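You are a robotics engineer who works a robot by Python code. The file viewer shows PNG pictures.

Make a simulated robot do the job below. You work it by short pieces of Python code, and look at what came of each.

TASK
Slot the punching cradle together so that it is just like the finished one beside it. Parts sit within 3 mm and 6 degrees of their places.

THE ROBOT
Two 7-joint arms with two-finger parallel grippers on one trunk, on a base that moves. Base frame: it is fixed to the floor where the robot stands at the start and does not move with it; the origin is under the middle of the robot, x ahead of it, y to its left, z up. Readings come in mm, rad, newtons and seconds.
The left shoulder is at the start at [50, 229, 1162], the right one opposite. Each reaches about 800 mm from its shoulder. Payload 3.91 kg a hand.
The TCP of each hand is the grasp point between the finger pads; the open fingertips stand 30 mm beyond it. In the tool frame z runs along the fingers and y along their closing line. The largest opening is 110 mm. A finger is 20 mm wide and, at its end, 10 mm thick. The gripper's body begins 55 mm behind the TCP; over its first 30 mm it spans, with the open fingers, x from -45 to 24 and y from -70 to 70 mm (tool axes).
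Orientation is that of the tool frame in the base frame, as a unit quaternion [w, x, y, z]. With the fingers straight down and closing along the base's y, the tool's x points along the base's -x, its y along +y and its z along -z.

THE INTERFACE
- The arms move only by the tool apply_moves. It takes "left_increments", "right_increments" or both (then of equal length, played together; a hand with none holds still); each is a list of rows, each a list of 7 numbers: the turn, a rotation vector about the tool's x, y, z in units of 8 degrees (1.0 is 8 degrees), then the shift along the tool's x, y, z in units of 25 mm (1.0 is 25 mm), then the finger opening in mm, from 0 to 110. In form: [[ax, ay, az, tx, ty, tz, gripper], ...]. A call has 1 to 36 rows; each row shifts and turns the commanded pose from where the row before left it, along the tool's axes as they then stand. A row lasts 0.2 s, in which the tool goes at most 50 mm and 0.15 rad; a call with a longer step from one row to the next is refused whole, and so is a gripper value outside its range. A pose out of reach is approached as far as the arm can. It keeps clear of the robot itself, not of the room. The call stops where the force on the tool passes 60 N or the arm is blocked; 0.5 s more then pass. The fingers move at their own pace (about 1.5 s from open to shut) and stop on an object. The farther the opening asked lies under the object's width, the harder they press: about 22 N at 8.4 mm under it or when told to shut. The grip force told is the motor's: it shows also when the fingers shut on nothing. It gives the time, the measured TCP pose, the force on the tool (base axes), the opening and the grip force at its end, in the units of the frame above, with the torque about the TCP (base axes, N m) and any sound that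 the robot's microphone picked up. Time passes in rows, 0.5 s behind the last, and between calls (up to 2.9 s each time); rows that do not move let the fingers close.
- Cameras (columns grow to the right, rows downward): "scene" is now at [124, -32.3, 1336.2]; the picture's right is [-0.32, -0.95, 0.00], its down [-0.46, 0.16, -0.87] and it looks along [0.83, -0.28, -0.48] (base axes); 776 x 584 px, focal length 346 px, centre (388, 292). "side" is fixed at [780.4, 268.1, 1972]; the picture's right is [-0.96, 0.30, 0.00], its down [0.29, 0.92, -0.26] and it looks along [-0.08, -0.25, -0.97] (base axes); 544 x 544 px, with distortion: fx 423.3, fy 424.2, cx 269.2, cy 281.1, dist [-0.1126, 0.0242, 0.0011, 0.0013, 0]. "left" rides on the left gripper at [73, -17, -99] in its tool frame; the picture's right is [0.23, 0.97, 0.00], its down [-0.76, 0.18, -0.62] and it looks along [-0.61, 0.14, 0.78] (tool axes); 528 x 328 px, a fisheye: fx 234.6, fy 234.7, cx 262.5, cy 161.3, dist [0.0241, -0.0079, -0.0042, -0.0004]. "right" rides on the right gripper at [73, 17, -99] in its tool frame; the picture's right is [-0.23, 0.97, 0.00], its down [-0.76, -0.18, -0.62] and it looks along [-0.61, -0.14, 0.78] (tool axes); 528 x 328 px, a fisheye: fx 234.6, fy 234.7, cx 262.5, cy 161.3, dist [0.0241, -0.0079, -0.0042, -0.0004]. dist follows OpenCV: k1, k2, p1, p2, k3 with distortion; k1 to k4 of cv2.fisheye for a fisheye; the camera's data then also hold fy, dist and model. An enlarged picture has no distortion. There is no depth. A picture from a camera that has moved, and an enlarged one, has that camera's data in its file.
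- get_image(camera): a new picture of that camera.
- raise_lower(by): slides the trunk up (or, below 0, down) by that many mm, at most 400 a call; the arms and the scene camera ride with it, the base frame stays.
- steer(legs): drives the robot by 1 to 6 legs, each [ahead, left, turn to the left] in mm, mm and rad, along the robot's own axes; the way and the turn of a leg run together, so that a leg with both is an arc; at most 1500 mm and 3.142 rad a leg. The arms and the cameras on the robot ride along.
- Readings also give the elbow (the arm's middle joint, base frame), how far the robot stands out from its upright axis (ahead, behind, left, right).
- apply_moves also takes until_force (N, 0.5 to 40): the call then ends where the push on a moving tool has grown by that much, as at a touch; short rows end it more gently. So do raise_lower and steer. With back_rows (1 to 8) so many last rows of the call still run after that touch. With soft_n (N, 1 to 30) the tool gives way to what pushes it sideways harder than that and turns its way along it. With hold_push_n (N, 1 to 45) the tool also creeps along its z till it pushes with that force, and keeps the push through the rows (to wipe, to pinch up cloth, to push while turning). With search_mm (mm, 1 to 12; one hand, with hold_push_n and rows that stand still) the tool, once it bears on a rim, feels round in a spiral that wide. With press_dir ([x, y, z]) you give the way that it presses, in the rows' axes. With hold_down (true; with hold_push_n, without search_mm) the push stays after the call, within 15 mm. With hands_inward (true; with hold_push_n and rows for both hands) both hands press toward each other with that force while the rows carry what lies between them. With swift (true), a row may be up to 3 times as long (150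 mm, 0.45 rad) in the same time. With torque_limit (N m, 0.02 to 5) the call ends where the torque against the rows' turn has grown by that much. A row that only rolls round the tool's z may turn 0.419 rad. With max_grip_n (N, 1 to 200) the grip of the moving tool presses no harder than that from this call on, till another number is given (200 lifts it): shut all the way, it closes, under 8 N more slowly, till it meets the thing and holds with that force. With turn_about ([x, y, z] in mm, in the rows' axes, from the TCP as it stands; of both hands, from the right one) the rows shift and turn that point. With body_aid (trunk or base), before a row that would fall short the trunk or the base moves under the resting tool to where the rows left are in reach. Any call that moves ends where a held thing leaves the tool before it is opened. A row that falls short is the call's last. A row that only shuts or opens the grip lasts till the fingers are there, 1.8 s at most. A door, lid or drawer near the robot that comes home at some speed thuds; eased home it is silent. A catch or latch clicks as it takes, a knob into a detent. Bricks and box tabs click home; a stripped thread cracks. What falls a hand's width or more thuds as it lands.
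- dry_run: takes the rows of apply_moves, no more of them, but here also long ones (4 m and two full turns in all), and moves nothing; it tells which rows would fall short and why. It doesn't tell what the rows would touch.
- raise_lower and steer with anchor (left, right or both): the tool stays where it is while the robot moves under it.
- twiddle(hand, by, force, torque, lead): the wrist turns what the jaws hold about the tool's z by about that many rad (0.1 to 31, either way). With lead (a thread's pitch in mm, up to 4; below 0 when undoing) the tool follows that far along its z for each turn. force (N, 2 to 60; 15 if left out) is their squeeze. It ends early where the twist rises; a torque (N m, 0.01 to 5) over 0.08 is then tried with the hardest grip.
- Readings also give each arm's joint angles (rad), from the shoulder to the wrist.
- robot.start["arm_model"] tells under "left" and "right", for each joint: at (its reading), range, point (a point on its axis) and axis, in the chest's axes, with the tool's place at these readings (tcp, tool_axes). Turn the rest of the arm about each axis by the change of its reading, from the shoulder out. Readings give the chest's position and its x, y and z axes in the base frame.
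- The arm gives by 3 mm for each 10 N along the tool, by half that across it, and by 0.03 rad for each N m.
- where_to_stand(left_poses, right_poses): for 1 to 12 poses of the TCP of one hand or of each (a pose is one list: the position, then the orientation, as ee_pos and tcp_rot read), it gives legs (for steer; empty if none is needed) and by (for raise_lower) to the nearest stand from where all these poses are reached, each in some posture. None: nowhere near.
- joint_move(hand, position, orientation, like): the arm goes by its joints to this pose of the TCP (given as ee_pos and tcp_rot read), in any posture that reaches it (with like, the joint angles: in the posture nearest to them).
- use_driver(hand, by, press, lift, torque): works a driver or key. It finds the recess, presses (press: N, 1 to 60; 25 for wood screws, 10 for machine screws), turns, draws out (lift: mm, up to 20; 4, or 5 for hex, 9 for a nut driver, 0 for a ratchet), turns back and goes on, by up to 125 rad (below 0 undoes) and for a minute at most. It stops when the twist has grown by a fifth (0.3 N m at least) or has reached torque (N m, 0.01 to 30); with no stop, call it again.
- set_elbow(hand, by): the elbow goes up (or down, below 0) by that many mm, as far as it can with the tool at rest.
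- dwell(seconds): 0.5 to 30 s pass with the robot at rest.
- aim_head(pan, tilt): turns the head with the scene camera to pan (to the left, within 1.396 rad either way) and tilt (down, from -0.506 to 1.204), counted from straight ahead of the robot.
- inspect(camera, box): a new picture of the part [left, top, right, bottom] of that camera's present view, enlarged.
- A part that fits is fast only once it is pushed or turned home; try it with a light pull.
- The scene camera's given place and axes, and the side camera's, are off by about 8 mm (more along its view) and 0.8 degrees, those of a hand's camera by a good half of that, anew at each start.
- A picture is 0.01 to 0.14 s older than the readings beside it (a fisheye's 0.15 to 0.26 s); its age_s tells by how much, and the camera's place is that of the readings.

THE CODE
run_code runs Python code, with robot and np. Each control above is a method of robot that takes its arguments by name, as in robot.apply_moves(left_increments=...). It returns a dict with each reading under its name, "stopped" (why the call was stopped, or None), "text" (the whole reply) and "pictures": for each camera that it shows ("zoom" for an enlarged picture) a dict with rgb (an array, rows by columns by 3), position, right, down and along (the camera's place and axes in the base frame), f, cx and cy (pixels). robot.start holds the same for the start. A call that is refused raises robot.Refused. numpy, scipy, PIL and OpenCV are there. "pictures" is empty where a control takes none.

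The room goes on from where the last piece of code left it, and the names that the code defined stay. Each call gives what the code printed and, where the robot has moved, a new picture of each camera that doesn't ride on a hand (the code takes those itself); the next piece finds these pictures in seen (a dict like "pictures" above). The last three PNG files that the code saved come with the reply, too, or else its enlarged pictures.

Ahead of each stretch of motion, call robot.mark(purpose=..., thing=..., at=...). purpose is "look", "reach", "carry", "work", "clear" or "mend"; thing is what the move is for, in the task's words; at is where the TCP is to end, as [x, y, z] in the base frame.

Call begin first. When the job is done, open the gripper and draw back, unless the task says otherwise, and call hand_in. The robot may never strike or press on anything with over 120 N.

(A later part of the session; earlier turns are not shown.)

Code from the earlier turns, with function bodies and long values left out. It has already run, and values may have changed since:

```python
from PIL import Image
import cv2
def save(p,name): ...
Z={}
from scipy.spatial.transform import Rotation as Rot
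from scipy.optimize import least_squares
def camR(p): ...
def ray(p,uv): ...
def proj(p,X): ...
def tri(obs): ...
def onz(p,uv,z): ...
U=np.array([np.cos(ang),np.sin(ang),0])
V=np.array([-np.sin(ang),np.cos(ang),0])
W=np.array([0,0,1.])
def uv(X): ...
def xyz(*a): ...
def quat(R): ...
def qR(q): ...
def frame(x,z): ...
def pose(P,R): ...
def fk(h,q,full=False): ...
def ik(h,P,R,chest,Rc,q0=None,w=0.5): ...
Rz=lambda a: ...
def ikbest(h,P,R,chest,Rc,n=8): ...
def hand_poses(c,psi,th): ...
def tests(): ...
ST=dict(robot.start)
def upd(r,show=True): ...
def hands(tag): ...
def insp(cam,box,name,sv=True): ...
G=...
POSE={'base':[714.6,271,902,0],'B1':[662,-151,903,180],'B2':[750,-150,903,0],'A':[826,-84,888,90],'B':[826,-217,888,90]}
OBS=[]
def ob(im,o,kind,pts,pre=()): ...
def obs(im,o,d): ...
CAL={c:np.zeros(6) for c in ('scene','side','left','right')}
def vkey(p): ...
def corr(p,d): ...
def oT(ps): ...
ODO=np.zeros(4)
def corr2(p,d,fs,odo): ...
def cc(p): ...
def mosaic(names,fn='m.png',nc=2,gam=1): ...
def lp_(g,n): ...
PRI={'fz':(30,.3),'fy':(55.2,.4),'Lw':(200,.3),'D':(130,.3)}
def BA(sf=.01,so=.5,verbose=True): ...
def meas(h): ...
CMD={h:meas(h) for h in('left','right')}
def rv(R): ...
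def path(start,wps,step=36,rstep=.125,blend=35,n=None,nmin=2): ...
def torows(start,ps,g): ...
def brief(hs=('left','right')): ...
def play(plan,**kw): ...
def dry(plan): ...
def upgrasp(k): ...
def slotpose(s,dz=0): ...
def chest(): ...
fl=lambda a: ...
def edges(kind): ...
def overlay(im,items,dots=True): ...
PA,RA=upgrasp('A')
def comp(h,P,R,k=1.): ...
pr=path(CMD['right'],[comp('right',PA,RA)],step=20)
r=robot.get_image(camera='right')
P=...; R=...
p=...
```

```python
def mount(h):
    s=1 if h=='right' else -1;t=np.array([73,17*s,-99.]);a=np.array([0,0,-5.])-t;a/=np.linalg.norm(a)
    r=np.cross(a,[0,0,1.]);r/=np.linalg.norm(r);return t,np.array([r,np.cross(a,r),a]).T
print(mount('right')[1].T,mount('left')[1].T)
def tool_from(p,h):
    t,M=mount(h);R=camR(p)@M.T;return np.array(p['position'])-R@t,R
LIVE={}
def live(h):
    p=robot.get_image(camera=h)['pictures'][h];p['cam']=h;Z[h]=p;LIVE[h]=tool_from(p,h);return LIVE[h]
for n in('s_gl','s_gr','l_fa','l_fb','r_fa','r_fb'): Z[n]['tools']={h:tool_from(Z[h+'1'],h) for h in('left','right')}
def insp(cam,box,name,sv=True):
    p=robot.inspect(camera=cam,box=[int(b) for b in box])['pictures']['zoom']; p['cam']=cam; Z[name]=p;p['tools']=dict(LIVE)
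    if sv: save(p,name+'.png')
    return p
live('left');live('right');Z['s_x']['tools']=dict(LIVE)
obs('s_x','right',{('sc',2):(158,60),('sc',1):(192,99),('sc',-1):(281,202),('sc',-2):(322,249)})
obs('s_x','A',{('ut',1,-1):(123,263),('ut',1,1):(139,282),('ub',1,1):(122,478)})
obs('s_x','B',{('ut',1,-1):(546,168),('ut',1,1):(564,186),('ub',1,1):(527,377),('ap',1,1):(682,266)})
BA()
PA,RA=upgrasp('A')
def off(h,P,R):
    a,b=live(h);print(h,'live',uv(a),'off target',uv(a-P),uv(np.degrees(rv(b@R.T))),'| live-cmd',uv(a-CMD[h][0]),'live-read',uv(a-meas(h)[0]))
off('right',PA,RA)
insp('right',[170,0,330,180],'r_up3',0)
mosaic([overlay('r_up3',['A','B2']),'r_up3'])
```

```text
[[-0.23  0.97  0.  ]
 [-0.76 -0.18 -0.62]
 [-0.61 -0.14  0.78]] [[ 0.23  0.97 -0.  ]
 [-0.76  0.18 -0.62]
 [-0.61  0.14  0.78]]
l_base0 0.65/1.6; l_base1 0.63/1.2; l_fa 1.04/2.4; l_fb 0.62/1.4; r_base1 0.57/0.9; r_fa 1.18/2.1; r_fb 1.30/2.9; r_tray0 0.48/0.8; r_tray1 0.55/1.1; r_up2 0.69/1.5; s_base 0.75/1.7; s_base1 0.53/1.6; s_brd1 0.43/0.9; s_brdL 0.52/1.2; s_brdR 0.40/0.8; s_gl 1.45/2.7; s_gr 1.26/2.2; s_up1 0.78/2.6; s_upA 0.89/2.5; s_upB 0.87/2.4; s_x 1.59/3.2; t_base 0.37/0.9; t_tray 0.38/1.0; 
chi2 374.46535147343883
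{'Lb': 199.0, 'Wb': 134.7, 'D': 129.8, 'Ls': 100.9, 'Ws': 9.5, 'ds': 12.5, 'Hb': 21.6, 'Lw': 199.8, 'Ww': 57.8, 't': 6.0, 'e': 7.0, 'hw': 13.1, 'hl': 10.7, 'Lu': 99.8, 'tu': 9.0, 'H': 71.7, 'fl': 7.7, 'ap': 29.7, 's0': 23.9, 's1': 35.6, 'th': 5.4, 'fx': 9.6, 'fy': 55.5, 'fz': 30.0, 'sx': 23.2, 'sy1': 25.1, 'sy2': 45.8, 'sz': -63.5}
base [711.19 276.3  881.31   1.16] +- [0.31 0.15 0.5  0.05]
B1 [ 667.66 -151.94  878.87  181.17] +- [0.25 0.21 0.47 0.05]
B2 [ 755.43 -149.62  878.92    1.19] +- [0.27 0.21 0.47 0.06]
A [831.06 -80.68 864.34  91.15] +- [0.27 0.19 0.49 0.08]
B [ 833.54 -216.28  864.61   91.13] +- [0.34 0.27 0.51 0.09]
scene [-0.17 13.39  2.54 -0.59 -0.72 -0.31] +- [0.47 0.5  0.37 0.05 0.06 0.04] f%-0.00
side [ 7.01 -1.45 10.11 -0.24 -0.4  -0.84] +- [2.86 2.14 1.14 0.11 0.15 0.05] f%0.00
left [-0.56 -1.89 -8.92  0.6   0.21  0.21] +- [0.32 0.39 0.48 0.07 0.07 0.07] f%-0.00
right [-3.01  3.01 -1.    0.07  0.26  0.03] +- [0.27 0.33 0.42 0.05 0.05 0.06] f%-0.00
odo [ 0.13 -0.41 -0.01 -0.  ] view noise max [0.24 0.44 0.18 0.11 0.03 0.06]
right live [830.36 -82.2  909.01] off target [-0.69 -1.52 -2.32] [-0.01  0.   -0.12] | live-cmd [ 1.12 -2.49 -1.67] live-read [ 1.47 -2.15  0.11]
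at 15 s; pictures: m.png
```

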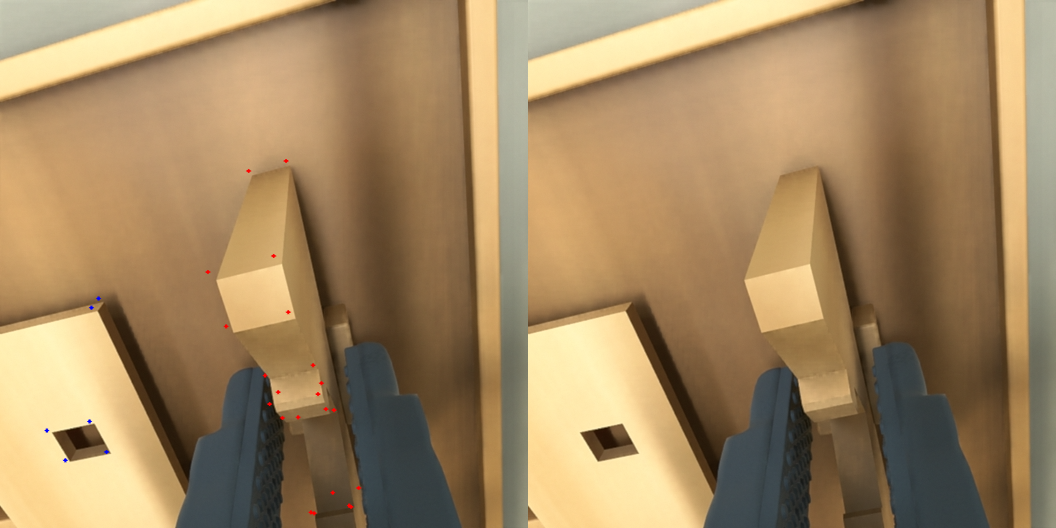

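```python
def avg(ps):
    return np.mean([p[0] for p in ps],0),Rot.from_matrix([p[1] for p in ps]).mean().as_matrix()
TS={};TD={}
for h in('left','right'):
    TS[h,0]=avg([(np.array(robot.start[h+'_ee_pos']),qR(robot.start[h+'_tcp_rot'])),tool_from(Z[h+'0'],h)])
    TS[h,1]=avg([Z['r_tray1']['tools'][h],tool_from(Z[h+'1'],h)])
    TS[h,2]=avg([Z['r_up2']['tools'][h],tool_from(Z[h+'2'],h)])
    TS[h,3]=avg([meas(h),LIVE[h]])
for n,p in Z.items():
    p['ep']=0 if p.get('old') else 2 if n.endswith('2') else 3 if n in('s_x','r_up3') else 1
    p.setdefault('cam',{'s':'scene','t':'side','l':'left','r':'right'}[n[0]])
EP=3
def dT(Tq,d): return Tq[0]+Tq[1]@d[:3],Tq[1]@cv2.Rodrigues(np.radians(d[3:]))[0]
MT={h:mount(h) for h in('left','right')}
SC1=(np.array(Z['s_base1']['position'])+[0,.05,.1],camR(Z['s_base1']))
def camof(p,cal,td,odo):
    q=dict(p);c=p['cam']
    if c in MT:
        P,R=dT(TS[c,p['ep']],td.get((c,p['ep']),np.zeros(6)));Tq=(P+R@MT[c][0],R@MT[c][1])
    elif c=='scene' and p['ep']>0 and np.linalg.norm(p['position']-SC1[0])<.6 and np.linalg.norm(rv(camR(p).T@SC1[1]))<.001: Tq=SC1
    else: Tq=(np.array(p['position']),camR(p))
    P,R=dT(Tq,cal[c])
    if p.get('old'): Ro=Rz(np.radians(odo[3]));P=Ro@P+odo[:3];R=Ro@R
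    q['position']=P;q['right'],q['down'],q['along']=R.T;return q
def cc(p): return camof(Z[p] if isinstance(p,str) else p,CAL,TD,ODO)
def tool(h,ep=None):
    ep=EP if ep is None else ep;return dT(TS[h,ep],TD.get((h,ep),np.zeros(6)))
def epoch():
    global EP;EP+=1
    for h in('left','right'): TS[h,EP]=avg([meas(h),live(h)])
def insp(cam,box,name,sv=False):
    p=robot.inspect(camera=cam,box=[int(b) for b in box])['pictures']['zoom']; p['cam']=cam; Z[name]=p;p['ep']=EP
    if sv: save(p,name+'.png')
    return p
def BA(verbose=True):
    gk=list(G);ok=list(POSE);ck=list(CAL)
    vk=sorted({(Z[o[0]]['cam'],Z[o[0]]['ep']) for o in OBS if Z[o[0]]['cam'] in MT}|{(o[1],Z[o[0]]['ep']) for o in OBS if o[1] in MT})
    x0=np.r_[[G[k] for k in gk],np.concatenate([POSE[k] for k in ok]),np.concatenate([CAL[k] for k in ck]),np.concatenate([TD.get(k,np.zeros(6)) for k in vk]),np.zeros(4)].astype(float)
    ims=sorted({o[0] for o in OBS});by={i:[o for o in OBS if o[0]==i] for i in ims}
    def un(x):
        i=len(gk);g=dict(zip(gk,x));P={}
        for k in ok: P[k]=x[i:i+len(POSE[k])];i+=len(POSE[k])
        c={};v={}
        for k in ck: c[k]=x[i:i+6];i+=6
        for k in vk: v[k]=x[i:i+6];i+=6
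        return g,P,c,v,x[i:]
    def f(dx,rep=False):
        g,P,c,v,od=un(x0+dx);Ts={k:oT(P[k]) for k in P};res=[]
        for i in ims:
            p=Z[i];q=camof(p,c,v,od)
            for h in MT:
                if (h,p['ep']) in v: Ts[h]=dT(TS[h,p['ep']],v[h,p['ep']])
            X=np.array([Ts[o[1]][0]+Ts[o[1]][1]@lp_(g,o[2]) for o in by[i]])
            e=proj(q,X)-np.array([o[3] for o in by[i]]);sg=np.array([[1.2 if o[1] in MT else .8] for o in by[i]]);res.append((e/sg).ravel())
            if rep: print(i,'%.2f/%.1f'%(np.sqrt((e**2).mean()),abs(e).max()),end='; ')
        for k in ck: res.append(c[k]/(np.array([7,7,10,.6,.6,.6])*(1 if k in('scene','side') else .55)))
        for k in vk: res.append(v[k]/np.array([.6,.6,.6,.07,.07,.07]))
        res.append(od/np.array([.3,.3,.2,.03]));res.append([(g[k]-m)/s for k,(m,s) in PRI.items()])
        return np.concatenate(res)
    s=least_squares(f,np.zeros(len(x0)),method='lm');g,P,c,v,od=un(x0+s.x);G.update(g);POSE.update(P);CAL.update(c);TD.update(v);ODO[:]=od
    sd=un(np.sqrt(np.diag(np.linalg.pinv(s.jac.T@s.jac))))
    if verbose:
        f(s.x,True);print('\nchi2',2*s.cost);print({k:round(float(a),1) for k,a in G.items()})
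        for k in P: print(k,P[k],'+-',sd[1][k])
        for k in c: print(k,c[k],'+-',sd[2][k])
        for k in v: print(k,v[k])
obs('r_up3','A',{('ut',1,1):(745-528,280),('ut',1,-1):(810-528,264),('ui',1,1):(763-528,332),('ui',1,-1):(824-528,318),('ub',1,1):(781-528,176),('ub',1,-1):(819-528,167)})
ob('r_up3','B2','wc',[(625-528,311)]);ob('r_up3','B2','h',[(623-528,423),(639-528,453),(598-528,462),(580-528,432)],(1,))
BA();PA,RA=upgrasp('A')
def off(h,P,R):
    a,b=tool(h);print(h,'est',uv(a),'off target',uv(a-P),uv(np.degrees(rv(b@R.T))),'| est-cmd',uv(a-CMD[h][0]),uv(np.degrees(rv(b@CMD[h][1].T))))
off('right',PA,RA)
```

```text
l_base0 0.58/1.3; l_base1 0.40/0.7; l_fa 0.98/2.5; l_fb 0.31/0.6; r_base1 0.64/1.1; r_fa 0.42/0.8; r_fb 0.87/2.1; r_tray0 0.44/0.8; r_tray1 0.50/1.1; r_up2 0.55/1.4; r_up3 0.52/1.4; s_base 0.71/1.9; s_base1 0.50/1.3; s_brd1 0.45/1.3; s_brdL 0.51/1.1; s_brdR 0.40/0.8; s_gl 0.43/0.7; s_gr 0.63/1.4; s_up1 0.70/2.3; s_upA 0.86/2.4; s_upB 0.84/2.3; s_x 0.75/1.4; t_base 0.41/0.9; t_tray 0.39/1.0; 
chi2 303.74219525125034
{'Lb': 199.5, 'Wb': 135.1, 'D': 130.0, 'Ls': 101.2, 'Ws': 9.6, 'ds': 12.3, 'Hb': 21.7, 'Lw': 200.0, 'Ww': 57.9, 't': 6.0, 'e': 7.0, 'hw': 13.1, 'hl': 10.7, 'Lu': 99.9, 'tu': 9.0, 'H': 71.9, 'fl': 7.7, 'ap': 29.8, 's0': 23.9, 's1': 35.7, 'th': 5.4, 'fx': 9.7, 'fy': 55.7, 'fz': 30.0, 'sx': 23.0, 'sy1': 25.2, 'sy2': 46.0, 'sz': -63.8}
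base [711.88 277.5  882.34   1.02] +- [0.42 0.37 0.52 0.05]
B1 [ 667.33 -151.56  879.11  180.98] +- [0.34 0.31 0.5  0.06]
B2 [ 755.3  -149.4   879.05    0.99] +- [0.33 0.3  0.5  0.06]
A [831.17 -80.54 864.51  90.98] +- [0.32 0.29 0.51 0.08]
B [ 833.46 -216.42  864.51   90.9 ] +- [0.38 0.33 0.53 0.09]
scene [-0.52 12.03  1.22 -0.64 -0.7  -0.17] +- [0.49 0.53 0.55 0.04 0.04 0.03]
side [ 5.12 -2.76  6.6  -0.35 -0.32 -0.73] +- [2.88 2.17 1.35 0.11 0.15 0.06]
left [-0.51 -1.7  -9.47  0.66  0.23  0.33] +- [0.13 0.27 0.4  0.07 0.06 0.05]
right [-2.9   3.18 -1.57  0.09  0.23  0.21] +- [0.11 0.24 0.38 0.05 0.05 0.05]
('left', 0) [-0.42 -0.1   0.2   0.   -0.   -0.02]
('left', 1) [-0.41  0.   -1.17  0.   -0.02  0.01]
('right', 0) [ 0.16  0.11  0.5  -0.01  0.05 -0.  ]
('right', 1) [ 0.19 -0.27  0.21 -0.04 -0.1  -0.  ]
('right', 2) [-0.05 -0.25  0.34 -0.01  0.08 -0.02]
('right', 3) [ 0.24 -0.1  -0.19  0.04  0.03 -0.01]
right est [829.52 -80.88 909.15] off target [-1.65 -0.34 -2.37] [-0.06  0.03  0.09] | est-cmd [ 0.28 -1.17 -1.54] [-0.06  0.03 -0.23]
at 15 s; pictures: none, as the robot has not moved
```

```python
P,R=CMD['right'];Pg=P+xyz(1.5,.3,2.1)
play({'right':([((P+Pg)/2,R),(Pg,R),(Pg,R)],[16,13,0])})
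epoch();off('right',PA,RA)
insp('right',[170,0,330,180],'r_up4');mosaic([overlay('r_up4',['A','B2']),'r_up4'])
```

```text
t 16.2 stopped: None ['stops so far: 1']
right uv [831.42 -79.41 912.6 ] cmd-err [ 0.68 -0.   -0.19] rot-err deg [-0.09  0.07 -0.22] F [-0.22  0.04  0.2 ] M [ 0.03 -0.04  0.02] grip 8.6 22.1 q [1.611, 0.778, -1.84, 1.276, -1.473, 1.351, -1.098]
right est [830.97 -79.73 912.56] off target [-0.2   0.81  1.05] [-0.01  0.06  0.12] | est-cmd [ 0.23 -0.32 -0.23] [-0.01  0.06 -0.2 ]
at 16 s; pictures: scene, side, m.png
```

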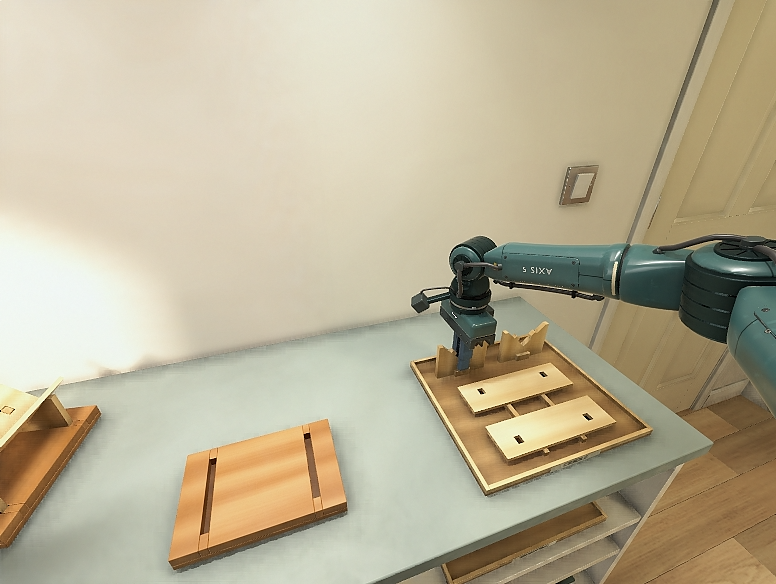

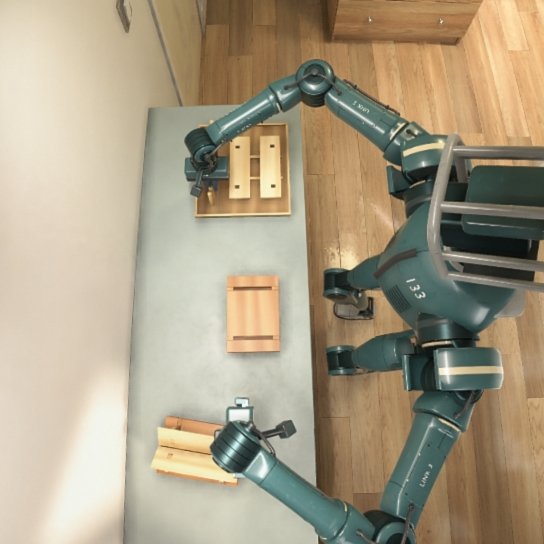

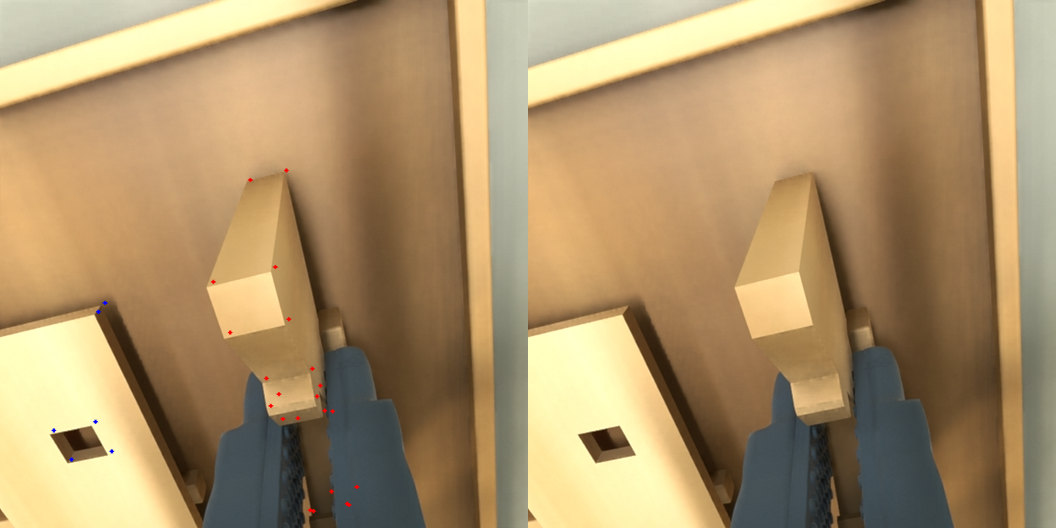

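```python
PS,RS=slotpose(1)
robot.mark(purpose='carry',thing='first upright to the left slot of the base',at=fl(PS))
P,R=CMD['right']
pr=path(CMD['right'],[(P+W*75,R),(PS+W*62,RS),(PS+W*19,RS)],blend=32)
print(len(pr));play({'right':(pr,0)})
epoch();off('right',PS,RS)
def boxat(cam,X,w,hh=None):
    p=cc(dict(robot.get_image(camera=cam)['pictures'][cam],cam=cam,ep=EP));c=proj(p,X)[0];H_,W_=p['rgb'].shape[:2]
    hh=hh or (w*.75 if cam=='scene' else w);x=np.clip(c[0]-w/2,0,W_-w);y=np.clip(c[1]-hh/2,0,H_-hh);return [x,y,x+w,y+hh]
insp('right',[170,0,330,180],'r_sl5');insp('left',boxat('left',PS-W*20,90),'l_sl5')
mosaic(['r_sl5','l_sl5'])
insp('scene',boxat('scene',PS-W*20,170),'s_sl5',1)
```

```text
19
t 17.7 stopped: stopped in row 6 (right hand): the held thing left the tool; the commanded pose is now the measured one ['stops so far: 1\nstopped in row 6 (right hand): the held thing left the tool; the commanded pose is now the measured one']
right uv [810.01 -11.49 987.5 ] cmd-err [0. 0. 0.] rot-err deg [0. 0. 0.] F [0.67 0.2  0.3 ] M [-0.03  0.01  0.01] grip 0.1 15.8 q [1.754, 0.731, -1.803, 1.443, -1.424, 1.48, -1.147]
right est [811.38 -12.25 987.45] off target [ 100.66 -354.74   70.42] [ -0.06  -0.31 -75.24] | est-cmd [ 1.37 -0.75 -0.05] [ 0.15 -0.    0.06]
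at 18 s; pictures: scene, side, m.png, s_sl5.png
```

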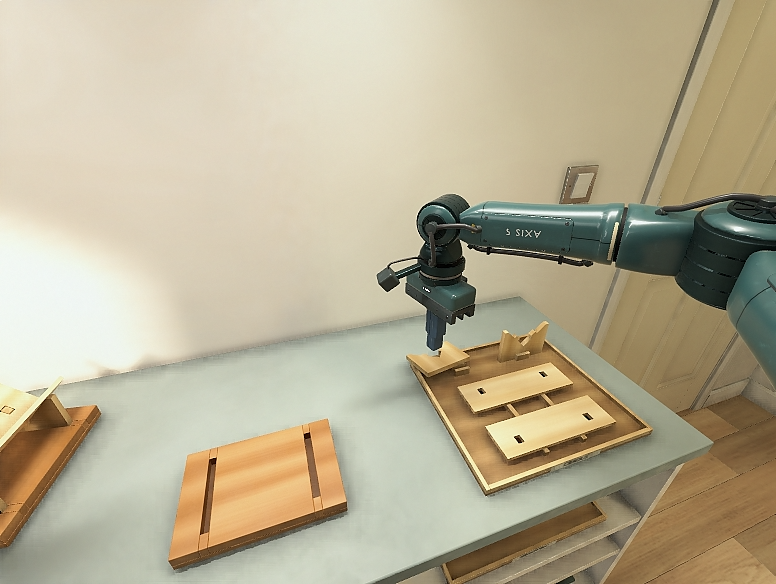

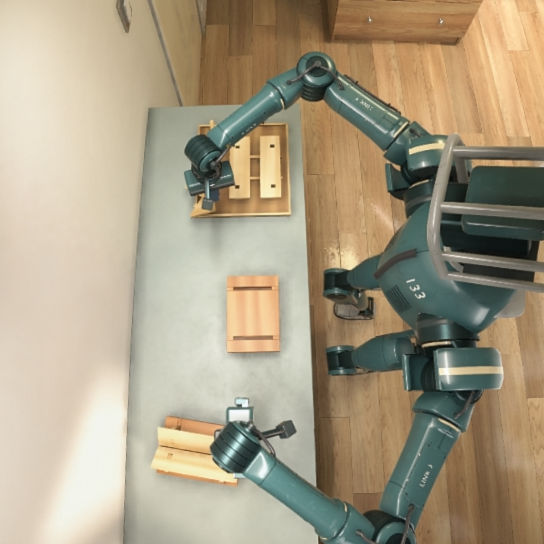

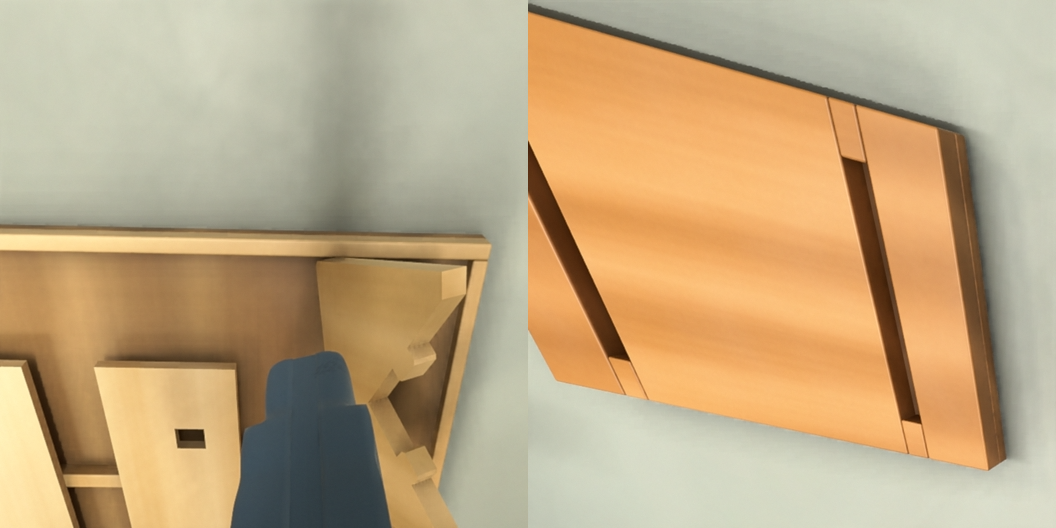

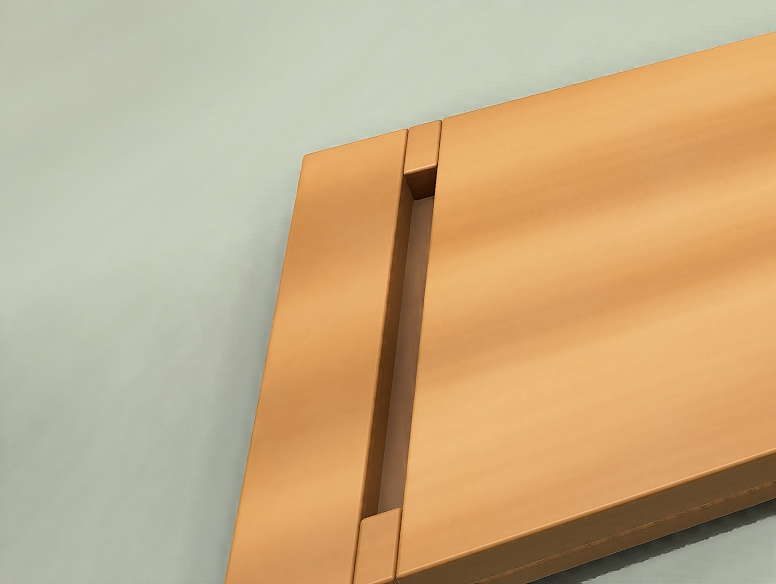

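```python
print(ST['text'])
insp('scene',[395,320,495,395],'s_f5',1);insp('side',[180,165,240,225],'t_f5');insp('right',[235,55,365,200],'r_f5')
insp('left',[0,60,70,150],'l_f5')
mosaic([cv2.resize(Z['t_f5']['rgb'],(528,528)),'r_f5','l_f5'])
Image.fromarray(Z['right']['rgb']).resize((1056,656),Image.BICUBIC).save('hands.png')
```

```text
time: 17.7
left_ee_pos: [850.4, 332.3, 1099.7]
left_tcp_rot: [0.0, 0.139, 0.99, 0.001]
left_ft_force: [-0.7, -0.7, 0.4]
left_moment: [-0.02, 0.0, 0.03]
left_grip_width: 110.0
left_finger_force: 0.0
left_joint angles: [1.876, 1.066, -1.566, 1.714, -1.381, 1.819, -2.47]
left_elbow: [664.7, 558.4, 1210.9]
right_ee_pos: [773.6, -240.4, 987.5]
right_tcp_rot: [0.003, 0.712, 0.703, -0.002]
right_ft_force: [0.7, 0.0, 0.3]
right_moment: [-0.03, 0.02, 0.01]
right_grip_width: 0.1
right_finger_force: 15.8
right_joint angles: [1.754, 0.731, -1.803, 1.443, -1.424, 1.48, -1.147]
right_elbow: [489.9, -343.1, 1200.4]
right joints allow a turn about the tool's z of: [4.189, -1.745]
trunk travel left (down, up): [-381.0, 122.0]
robot x, y, heading: [326.2, 144.3, -0.278]
stands out: [594.0, 295.0, 553.0, 489.0]
chest position: [328.2, 143.0, 1161.3]
chest axes: [[0.9616, -0.2744, 0.0], [0.2744, 0.9616, -0.0004], [0.0001, 0.0004, 1.0]]
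head pan, tilt: [-0.328, 0.506]
stops so far: 1
stopped in row 6 (right hand): the held thing left the tool; the commanded pose is now the measured one
at 18 s; pictures: s_f5.png, m.png, hands.png
```

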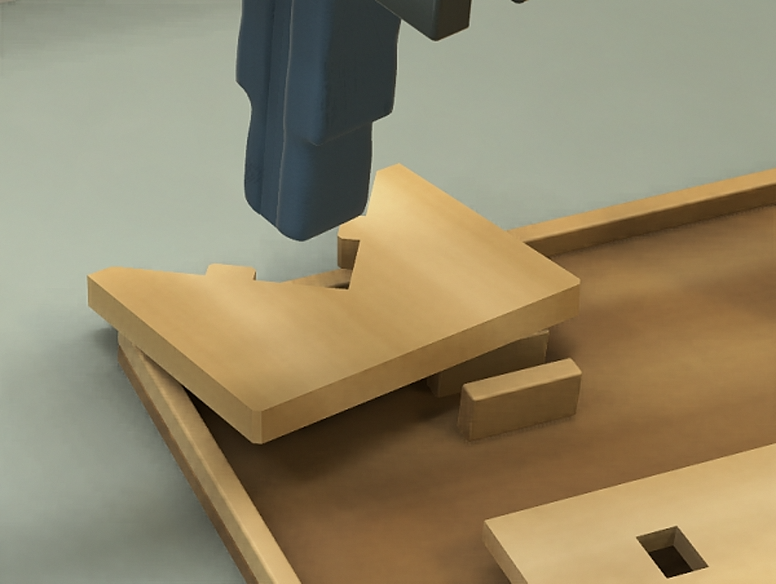

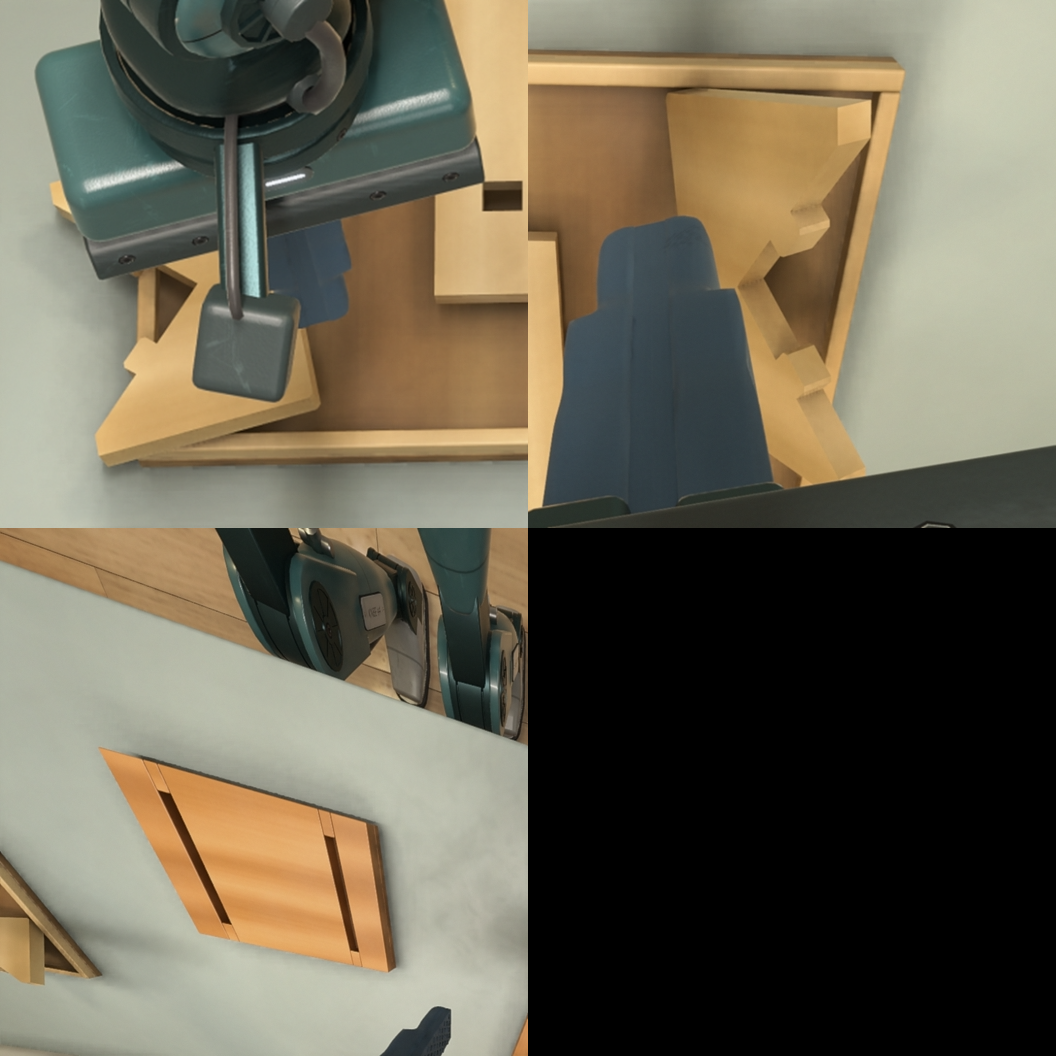

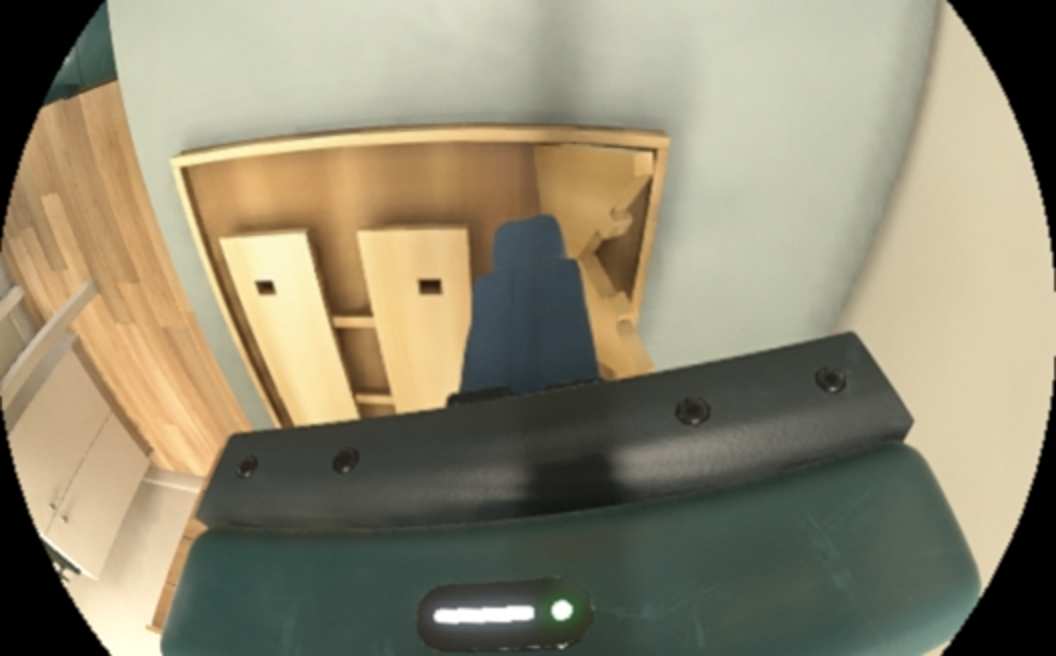

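```python
def fitT(T0,ob_,rep=True):
    cams={o[0]:cc(o[0]) for o in ob_}
    def f(d):
        P,R=dT(T0,d);return np.concatenate([proj(cams[i],P+R@lp_(G,n))[0]-p for i,n,p in ob_]+[d*1e-3])
    s=least_squares(f,np.zeros(6),method='lm')
    if rep: print('res',s.fun[:-6].round(1))
    return dT(T0,s.x)
def L(im,d): return [(im,n,p) for n,p in d.items()]
k=544/528
o5=L('s_f5',{('ub',1,1):(261,411),('ub',1,-1):(260,445),('ub',-1,1):(580,279),('ub',-1,-1):(578,316),('ut',1,1):(87,276),('ut',1,-1):(88,307),('ut',-1,1):(398,163),('ui',-1,1):(377,170),('ap',1,1):(349,289)})+L('t_f5',{('ut',1,1):(102*k,456*k),('ui',1,1):(95*k,434*k)})+L('r_f5',{('ub',1,1):(667-528,94),('ut',1,1):(838-528,106),('ut',1,-1):(872-528,100),('ui',1,1):(837-528,145),('ui',1,-1):(870-528,139)})
TA=fitT((xyz(825,-50,875),np.array([V,W,U]).T),o5)
print(uv(TA[0]),'\naxes a,b,c',uv(TA[1].T))
for n in[('ub',1,-1),('ub',-1,-1),('ut',1,-1),('ut',-1,-1),('ap',1,-1)]: print(n,uv(TA[0]+TA[1]@lp_(G,n)))
print('tray far-left top',tri([(cc('r_f5'),(905-528,70)),(cc('s_tray'),(48,174)),(cc('r_tray1'),(505,415))]))
for a,b in[((48,174),(54,494)),((546,160),(66,64)),((741,468),(483,57)),((65,491),(497,487))]:
    X,e=tri([(cc('s_tray'),a),(cc('t_tray'),b)]);print(uv(X),e)
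X=uv(tri([(cc('r_f5'),(905-528,70)),(cc('s_tray'),(48,174))])[0]);print(X,uv(onz(cc('r_f5'),(879-528,92),X[2])),uv(onz(cc('r_f5'),(0,84),X[2])),uv(onz(cc('r_f5'),(0,63),X[2])))
insp('scene',[395,300,655,495],'s_tr5');Image.fromarray(overlay('s_tr5',[('up',TA),'B','B1','B2'])).save('o.png')
```

```text
res [  2.5   6.7   7.1   6.5  30.3  -6.9  34.1 -11.4  17.   14.9  20.   15.2  31.3   2.1  28.7   4.3  18.5   2.7  30.6  -7.   34.3  -7.1 -22.   32.4  75.6 -36.5
  24.9 -38.   74.4 -45.2  25.2 -47.7]
[816.25 -54.3  897.12] 
axes a,b,c [[-0.18  0.98 -0.03]
 [ 0.21  0.07  0.98]
 [ 0.96  0.17 -0.22]]
('ub', 1, -1) [806.32  -5.47 891.38]
('ub', -1, -1) [ 824.29 -103.71  894.12]
('ut', 1, -1) [875.39   6.73 875.66]
('ut', -1, -1) [893.36 -91.51 878.39]
('ap', 1, -1) [843.94 -49.53 886.23]
tray far-left top (array([ 844.92, -246.67,  870.47]), [0.7, 0.7, 0.2])
[879.27   2.21 871.07] [0.2, 0.2]
[ 884.85 -296.67  871.43] [0.1, 0.1]
[ 615.09 -301.3   871.86] [0.0, 0.0]
[609.84  -1.92 872.1 ] [0.3, 0.3]
[880.09   2.69 870.4 ] [874.09  -2.78 870.4 ] [775.7   -4.92 870.4 ] [776.     0.66 870.4 ]
at 18 s; pictures: o.png
```

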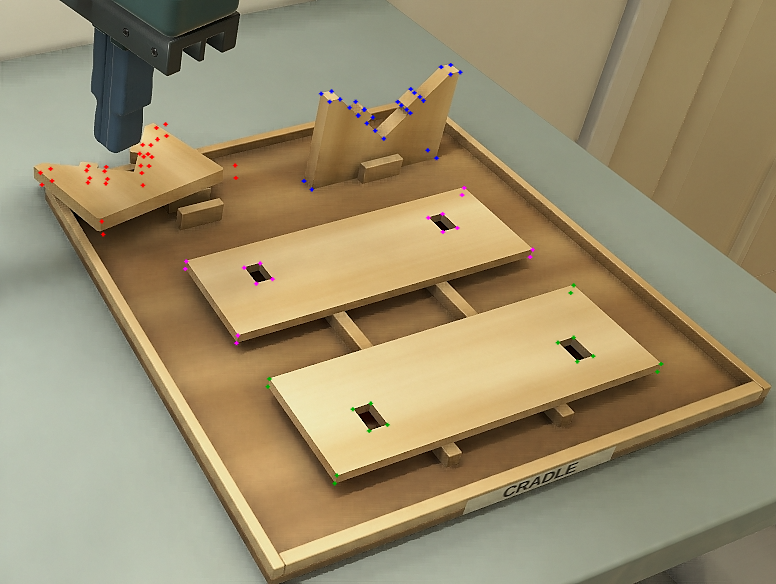

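```python
TA=fitT(TA,o5[:9]);print(uv(TA[0]),'\naxes a,b,c',uv(TA[1].T))
for n in[('ub',1,-1),('ub',-1,-1),('ut',1,-1),('ut',-1,-1),('ap',1,-1)]: print(n,uv(TA[0]+TA[1]@lp_(G,n)))
for sx in(1,-1):
  for tilt in(0,10,20):
    t_=np.radians(tilt);cdir=TA[1][:,2]*[1,1,0];cdir/=np.linalg.norm(cdir)
    R=frame(sx*cdir,-W*np.cos(t_)-cdir*np.sin(t_));P=xyz(870,-48,875)-R[:,2]*22
    print(sx,tilt,ik('right',P,R,*chest(),[1.6,.7,-1.8,1,-1.4,1.4,-1.1+1.5*sx],w=3))
  for el in(0,15,30):
    t_=np.radians(el);R=frame(sx*W,V*np.cos(t_)-W*np.sin(t_));P=xyz(711,342,925)-R[:,2]*22
    print(' place',sx,el,ik('right',P,R,*chest(),[1.6,.7,-1.8,1,-1.4,1.,-1.1+1.5*sx],w=3))
```

```text
res [-1.8  1.4 -0.8 -0.2  1.8  2.4  2.2 -3.8  1.8 -0.7  1.6 -1.4 -1.6  0.4 -2.8  1.5 -0.5  0.3]
[831.09 -58.39 883.01] 
axes a,b,c [[-0.22  0.97  0.04]
 [ 0.15 -0.01  0.99]
 [ 0.96  0.23 -0.14]]
('ub', 1, -1) [819.19  -9.73 880.57]
('ub', -1, -1) [ 841.66 -107.    876.6 ]
('ut', 1, -1) [888.43   6.68 870.38]
('ut', -1, -1) [910.9  -90.59 866.41]
('ap', 1, -1) [859.13 -51.56 874.36]
1 0 (array([ 1.49,  0.6 , -1.68,  1.03, -1.55,  1.4 ,  0.2 ]), np.float64(0.012385991855116043), np.float64(0.6046972124437213))
1 10 (array([ 1.49,  0.42, -1.74,  0.71, -1.45,  1.56,  0.06]), np.float64(0.029695921635517993), np.float64(0.44423014099698754))
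1 20 (array([ 1.43,  0.14, -1.62,  0.15, -1.59,  1.74, -0.21]), np.float64(7.232004106037389), np.float64(0.11424137130433931))
 place 1 0 (array([ 0.61,  0.36, -0.97,  1.52, -0.94,  0.71, -1.49]), np.float64(0.005869584142222031), np.float64(0.7587865462976414))
 place 1 15 (array([ 0.84,  0.45, -1.18,  1.64, -1.21,  0.61, -1.06]), np.float64(0.0014860457980829312), np.float64(0.8496070277978849))
 place 1 30 (array([ 1.06,  0.45, -1.33,  1.69, -1.48,  0.68, -0.64]), np.float64(0.003954200364805996), np.float64(0.8254623728314889))
-1 0 (array([ 1.48,  0.6 , -1.67,  1.03, -1.56,  1.41, -2.94]), np.float64(0.06898480077650175), np.float64(0.06555777147447683))
-1 10 (array([ 1.46,  0.48, -1.63,  0.83, -1.57,  1.58, -2.98]), np.float64(10.956494594683612), np.float64(0.020000000005452545))
-1 20 (array([ 1.45,  0.39, -1.63,  0.7 , -1.57,  1.69, -2.98]), np.float64(30.246856238668787), np.float64(0.020000000079501312))
 place -1 0 (array([ 1.29,  0.43, -1.96,  1.52, -2.48, -0.6 , -2.59]), np.float64(0.024149426569126112), np.float64(0.3832032084865178))
 place -1 15 (array([ 1.53,  0.4 , -2.12,  1.64, -2.45, -0.4 , -2.46]), np.float64(0.024900604150565886), np.float64(0.41205201581928597))
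 place -1 30 (array([ 1.81,  0.25, -2.32,  1.69, -2.41, -0.29, -2.27]), np.float64(0.042735781033178676), np.float64(0.24784754081900395))
at 18 s; pictures: none, as the robot has not moved
```

```python
robot.mark(purpose='mend',thing='first upright, fallen in the tray',at=fl(meas('right')[0]))
upd(robot.dwell(seconds=0.5),False);print(ST['time'],ST['text'].split('head pan')[-1]);brief(['right']);epoch()
insp('scene',[395,320,495,395],'s_f6',1);insp('side',[180,165,240,225],'t_f6');insp('right',[235,55,365,200],'r_f6')
mosaic([cv2.resize(Z['t_f6']['rgb'],(528,528)),'r_f6'])
```

```text
18.3 , tilt: [-0.328, 0.506]
stops so far: 1
right uv [809.94 -11.62 987.5 ] cmd-err [-0.07 -0.12  0.  ] rot-err deg [ 0.47  0.13 -0.08] F [ 0.39  0.43 -0.7 ] M [ 0.01 -0.02  0.01] grip 0.1 15.9 q [1.754, 0.731, -1.801, 1.443, -1.422, 1.48, -1.145]
at 18 s; pictures: scene, side, s_f6.png, m.png
```

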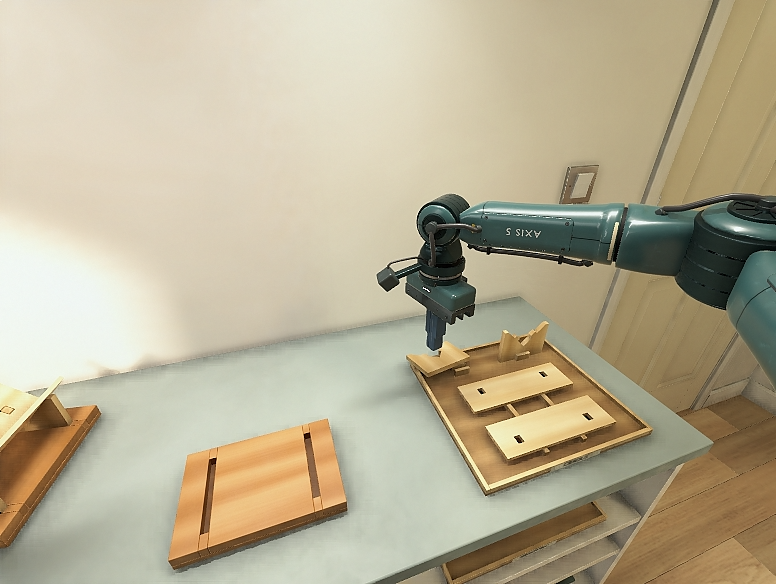

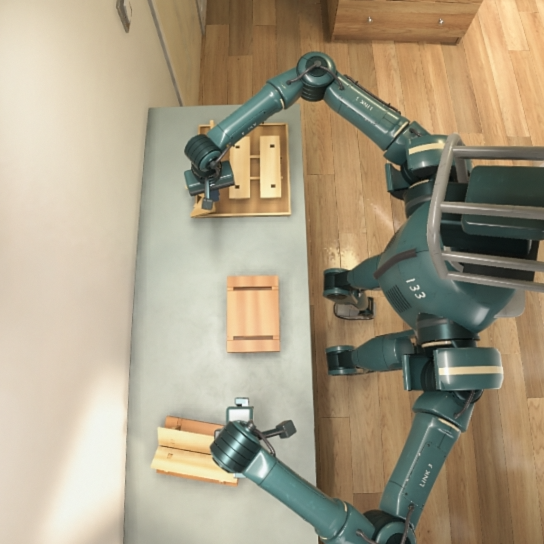

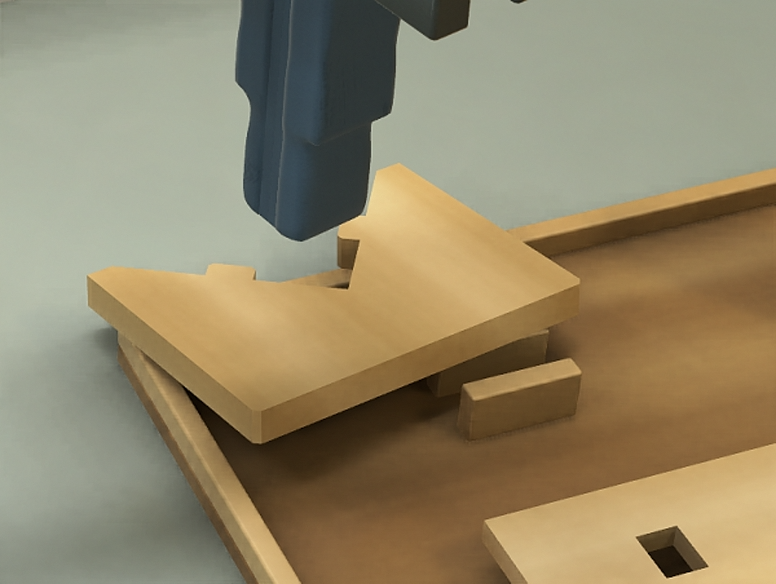

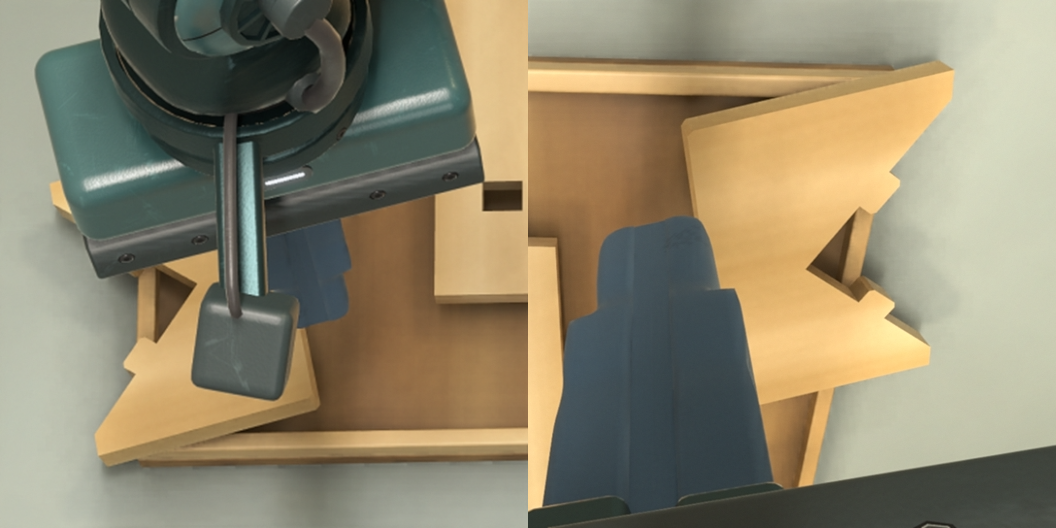

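```python
o6=[('s_f6',n,p) for _,n,p in o5[:9]]+[('t_f6',n,p) for _,n,p in o5[9:11]]+L('r_f6',{('ut',1,1):(426,71),('ui',1,1):(424,96),('ap',1,1):(278,268),('ut',-1,1):(401,364),('ui',-1,1):(403,347),('ub',1,1):(158,133),('ut',1,-1):(410,60)})
TA=fitT(TA,o6);print(uv(TA[0]),'\naxes a,b,c',uv(TA[1].T).round(3).tolist())
for n in[('ub',1,-1),('ub',-1,-1),('ut',1,-1),('ut',-1,-1),('ap',1,-1)]: print(n,uv(TA[0]+TA[1]@lp_(G,n)))
import matplotlib;matplotlib.use('Agg');import matplotlib.pyplot as plt
```

```text
res [-2.8  1.8 -1.8  0.2  2.5  2.3  2.9 -3.9  0.9 -1.1  0.8 -1.8 -1.1 -0.4 -2.4  0.7 -0.7  0.  -3.2 -2.  -0.2 -1.2 -2.2 -1.7 -2.4  2.2 -0.4  0.2  0.8 -2.1  0.1
 -2.4  0.8  0.2 -1.3 -0.4]
[829.68 -57.53 884.41] 
axes a,b,c [[-0.223, 0.974, 0.038], [0.146, -0.005, 0.989], [0.964, 0.226, -0.141]]
('ub', 1, -1) [817.89  -8.85 881.88]
('ub', -1, -1) [ 840.16 -106.16  878.07]
('ut', 1, -1) [887.17   7.41 871.73]
('ut', -1, -1) [909.44 -89.91 867.93]
('ap', 1, -1) [857.74 -50.77 875.77]
Traceback (most recent call last):
  File "code35", line 5, in <module>
    import matplotlib;matplotlib.use('Agg');import matplotlib.pyplot as plt
    ^^^^^^^^^^^^^^^^^
ModuleNotFoundError: No module named 'matplotlib'
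at 18 s; pictures: none, as the robot has not moved
```

```python
a_,b_,c_=TA[1].T
zt=-(W-a_*(W@a_));zt/=np.linalg.norm(zt);Rm=frame(np.cross(-a_,zt),zt)
if Rm[:,0]@c_<0: Rm=frame(-Rm[:,0],zt)
Pm=TA[0]+16*c_+zt*(10.7-30);print(uv(Pm),uv(Rm.T))
inv=lambda A:(-A[1].T@A[0],A[1].T);mul=lambda A,B:(A[0]+A[1]@B[0],A[1]@B[1])
inR=mul(inv((Pm,Rm)),TA)
Ub,Vb=oT(POSE['base'])[1].T[:2]
cH=(Vb+W)/2**.5;bH=(W-Vb)/2**.5;TH=(xyz(712,235,935),np.array([np.cross(bH,cH),bH,cH]).T)
pinch=(np.array([22,0,18+30.]),frame([1,0,0],[0,0,-1]))
for h,Tq,q0 in(('right',(Pm,Rm),[1.5,.6,-1.7,1,-1.5,1.4,.2]),('right',mul(TH,inv(inR)),[1.5,.6,-1.7,1,-1.5,1.,.2]),('left',mul(TH,pinch),ST['left_joint angles']),('left',slotpose(1),ST['left_joint angles'])):
    print(h,uv(Tq[0]),ik(h,*Tq,*chest(),q0,w=3))
CMD['right']=meas('right')
pr=path(CMD['right'],[(Pm-zt*62,Rm),(Pm-zt*34,Rm)],blend=15)
dry({'right':(pr+[(Pm,Rm),(Pm+W*50,Rm),mul(TH,inv(inR))],110)})
robot.mark(purpose='mend',thing='first upright, fallen in the tray',at=fl(Pm))
play({'right':(pr,np.minimum(110,np.linspace(20,140,len(pr))))})
epoch();off('right',Pm,Rm)
insp('right',[150,0,380,200],'r_f7');insp('scene',[385,290,505,390],'s_f7',1);mosaic([overlay('r_f7',[('up',TA)]),'r_f7'])
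```

```text
[845.27 -54.63 901.44] [[ 0.97  0.22  0.  ]
 [ 0.22 -0.97 -0.04]
 [-0.01  0.04 -1.  ]]
right [845.27 -54.63 901.44] (array([ 1.49,  0.71, -1.67,  1.18, -1.53,  1.4 ,  0.26]), np.float64(0.01199711131956018), np.float64(0.6073288181874876))
right [712.07 230.88 957.9 ] (array([ 1.11,  0.68, -1.27,  1.82, -1.38,  0.87, -0.69]), np.float64(0.0033363179803499975), np.float64(0.6927455884292302))
left [689.4  268.54 968.94] (array([ 1.17,  0.77, -1.27,  1.96, -1.47,  0.98, -2.1 ]), np.float64(0.009512824705798718), np.float64(0.5552932477079873))
left [710.72 342.49 917.03] (array([ 1.6 ,  0.57, -1.78,  1.81, -1.59,  1.38, -1.9 ]), np.float64(0.009971142919563325), np.float64(0.6273086491800366))
every row is in reach
t 21.9 stopped: None ['stops so far: 1']
right uv [846.68 -57.28 935.3 ] cmd-err [ 1.12 -1.39 -0.11] rot-err deg [-0.38  0.08  0.24] F [ 0.71 -0.63  0.2 ] M [ 0.05  0.02 -0.01] grip 109.6 0.1 q [1.667, 0.7, -1.871, 1.196, -1.379, 1.374, 0.244]
right est [847.17 -57.7  935.09] off target [ 1.91 -3.08 33.66] [-0.31  0.11  0.2 ] | est-cmd [ 1.62 -1.81 -0.32] [-0.31  0.11  0.2 ]
at 22 s; pictures: scene, side, s_f7.png, m.png
```

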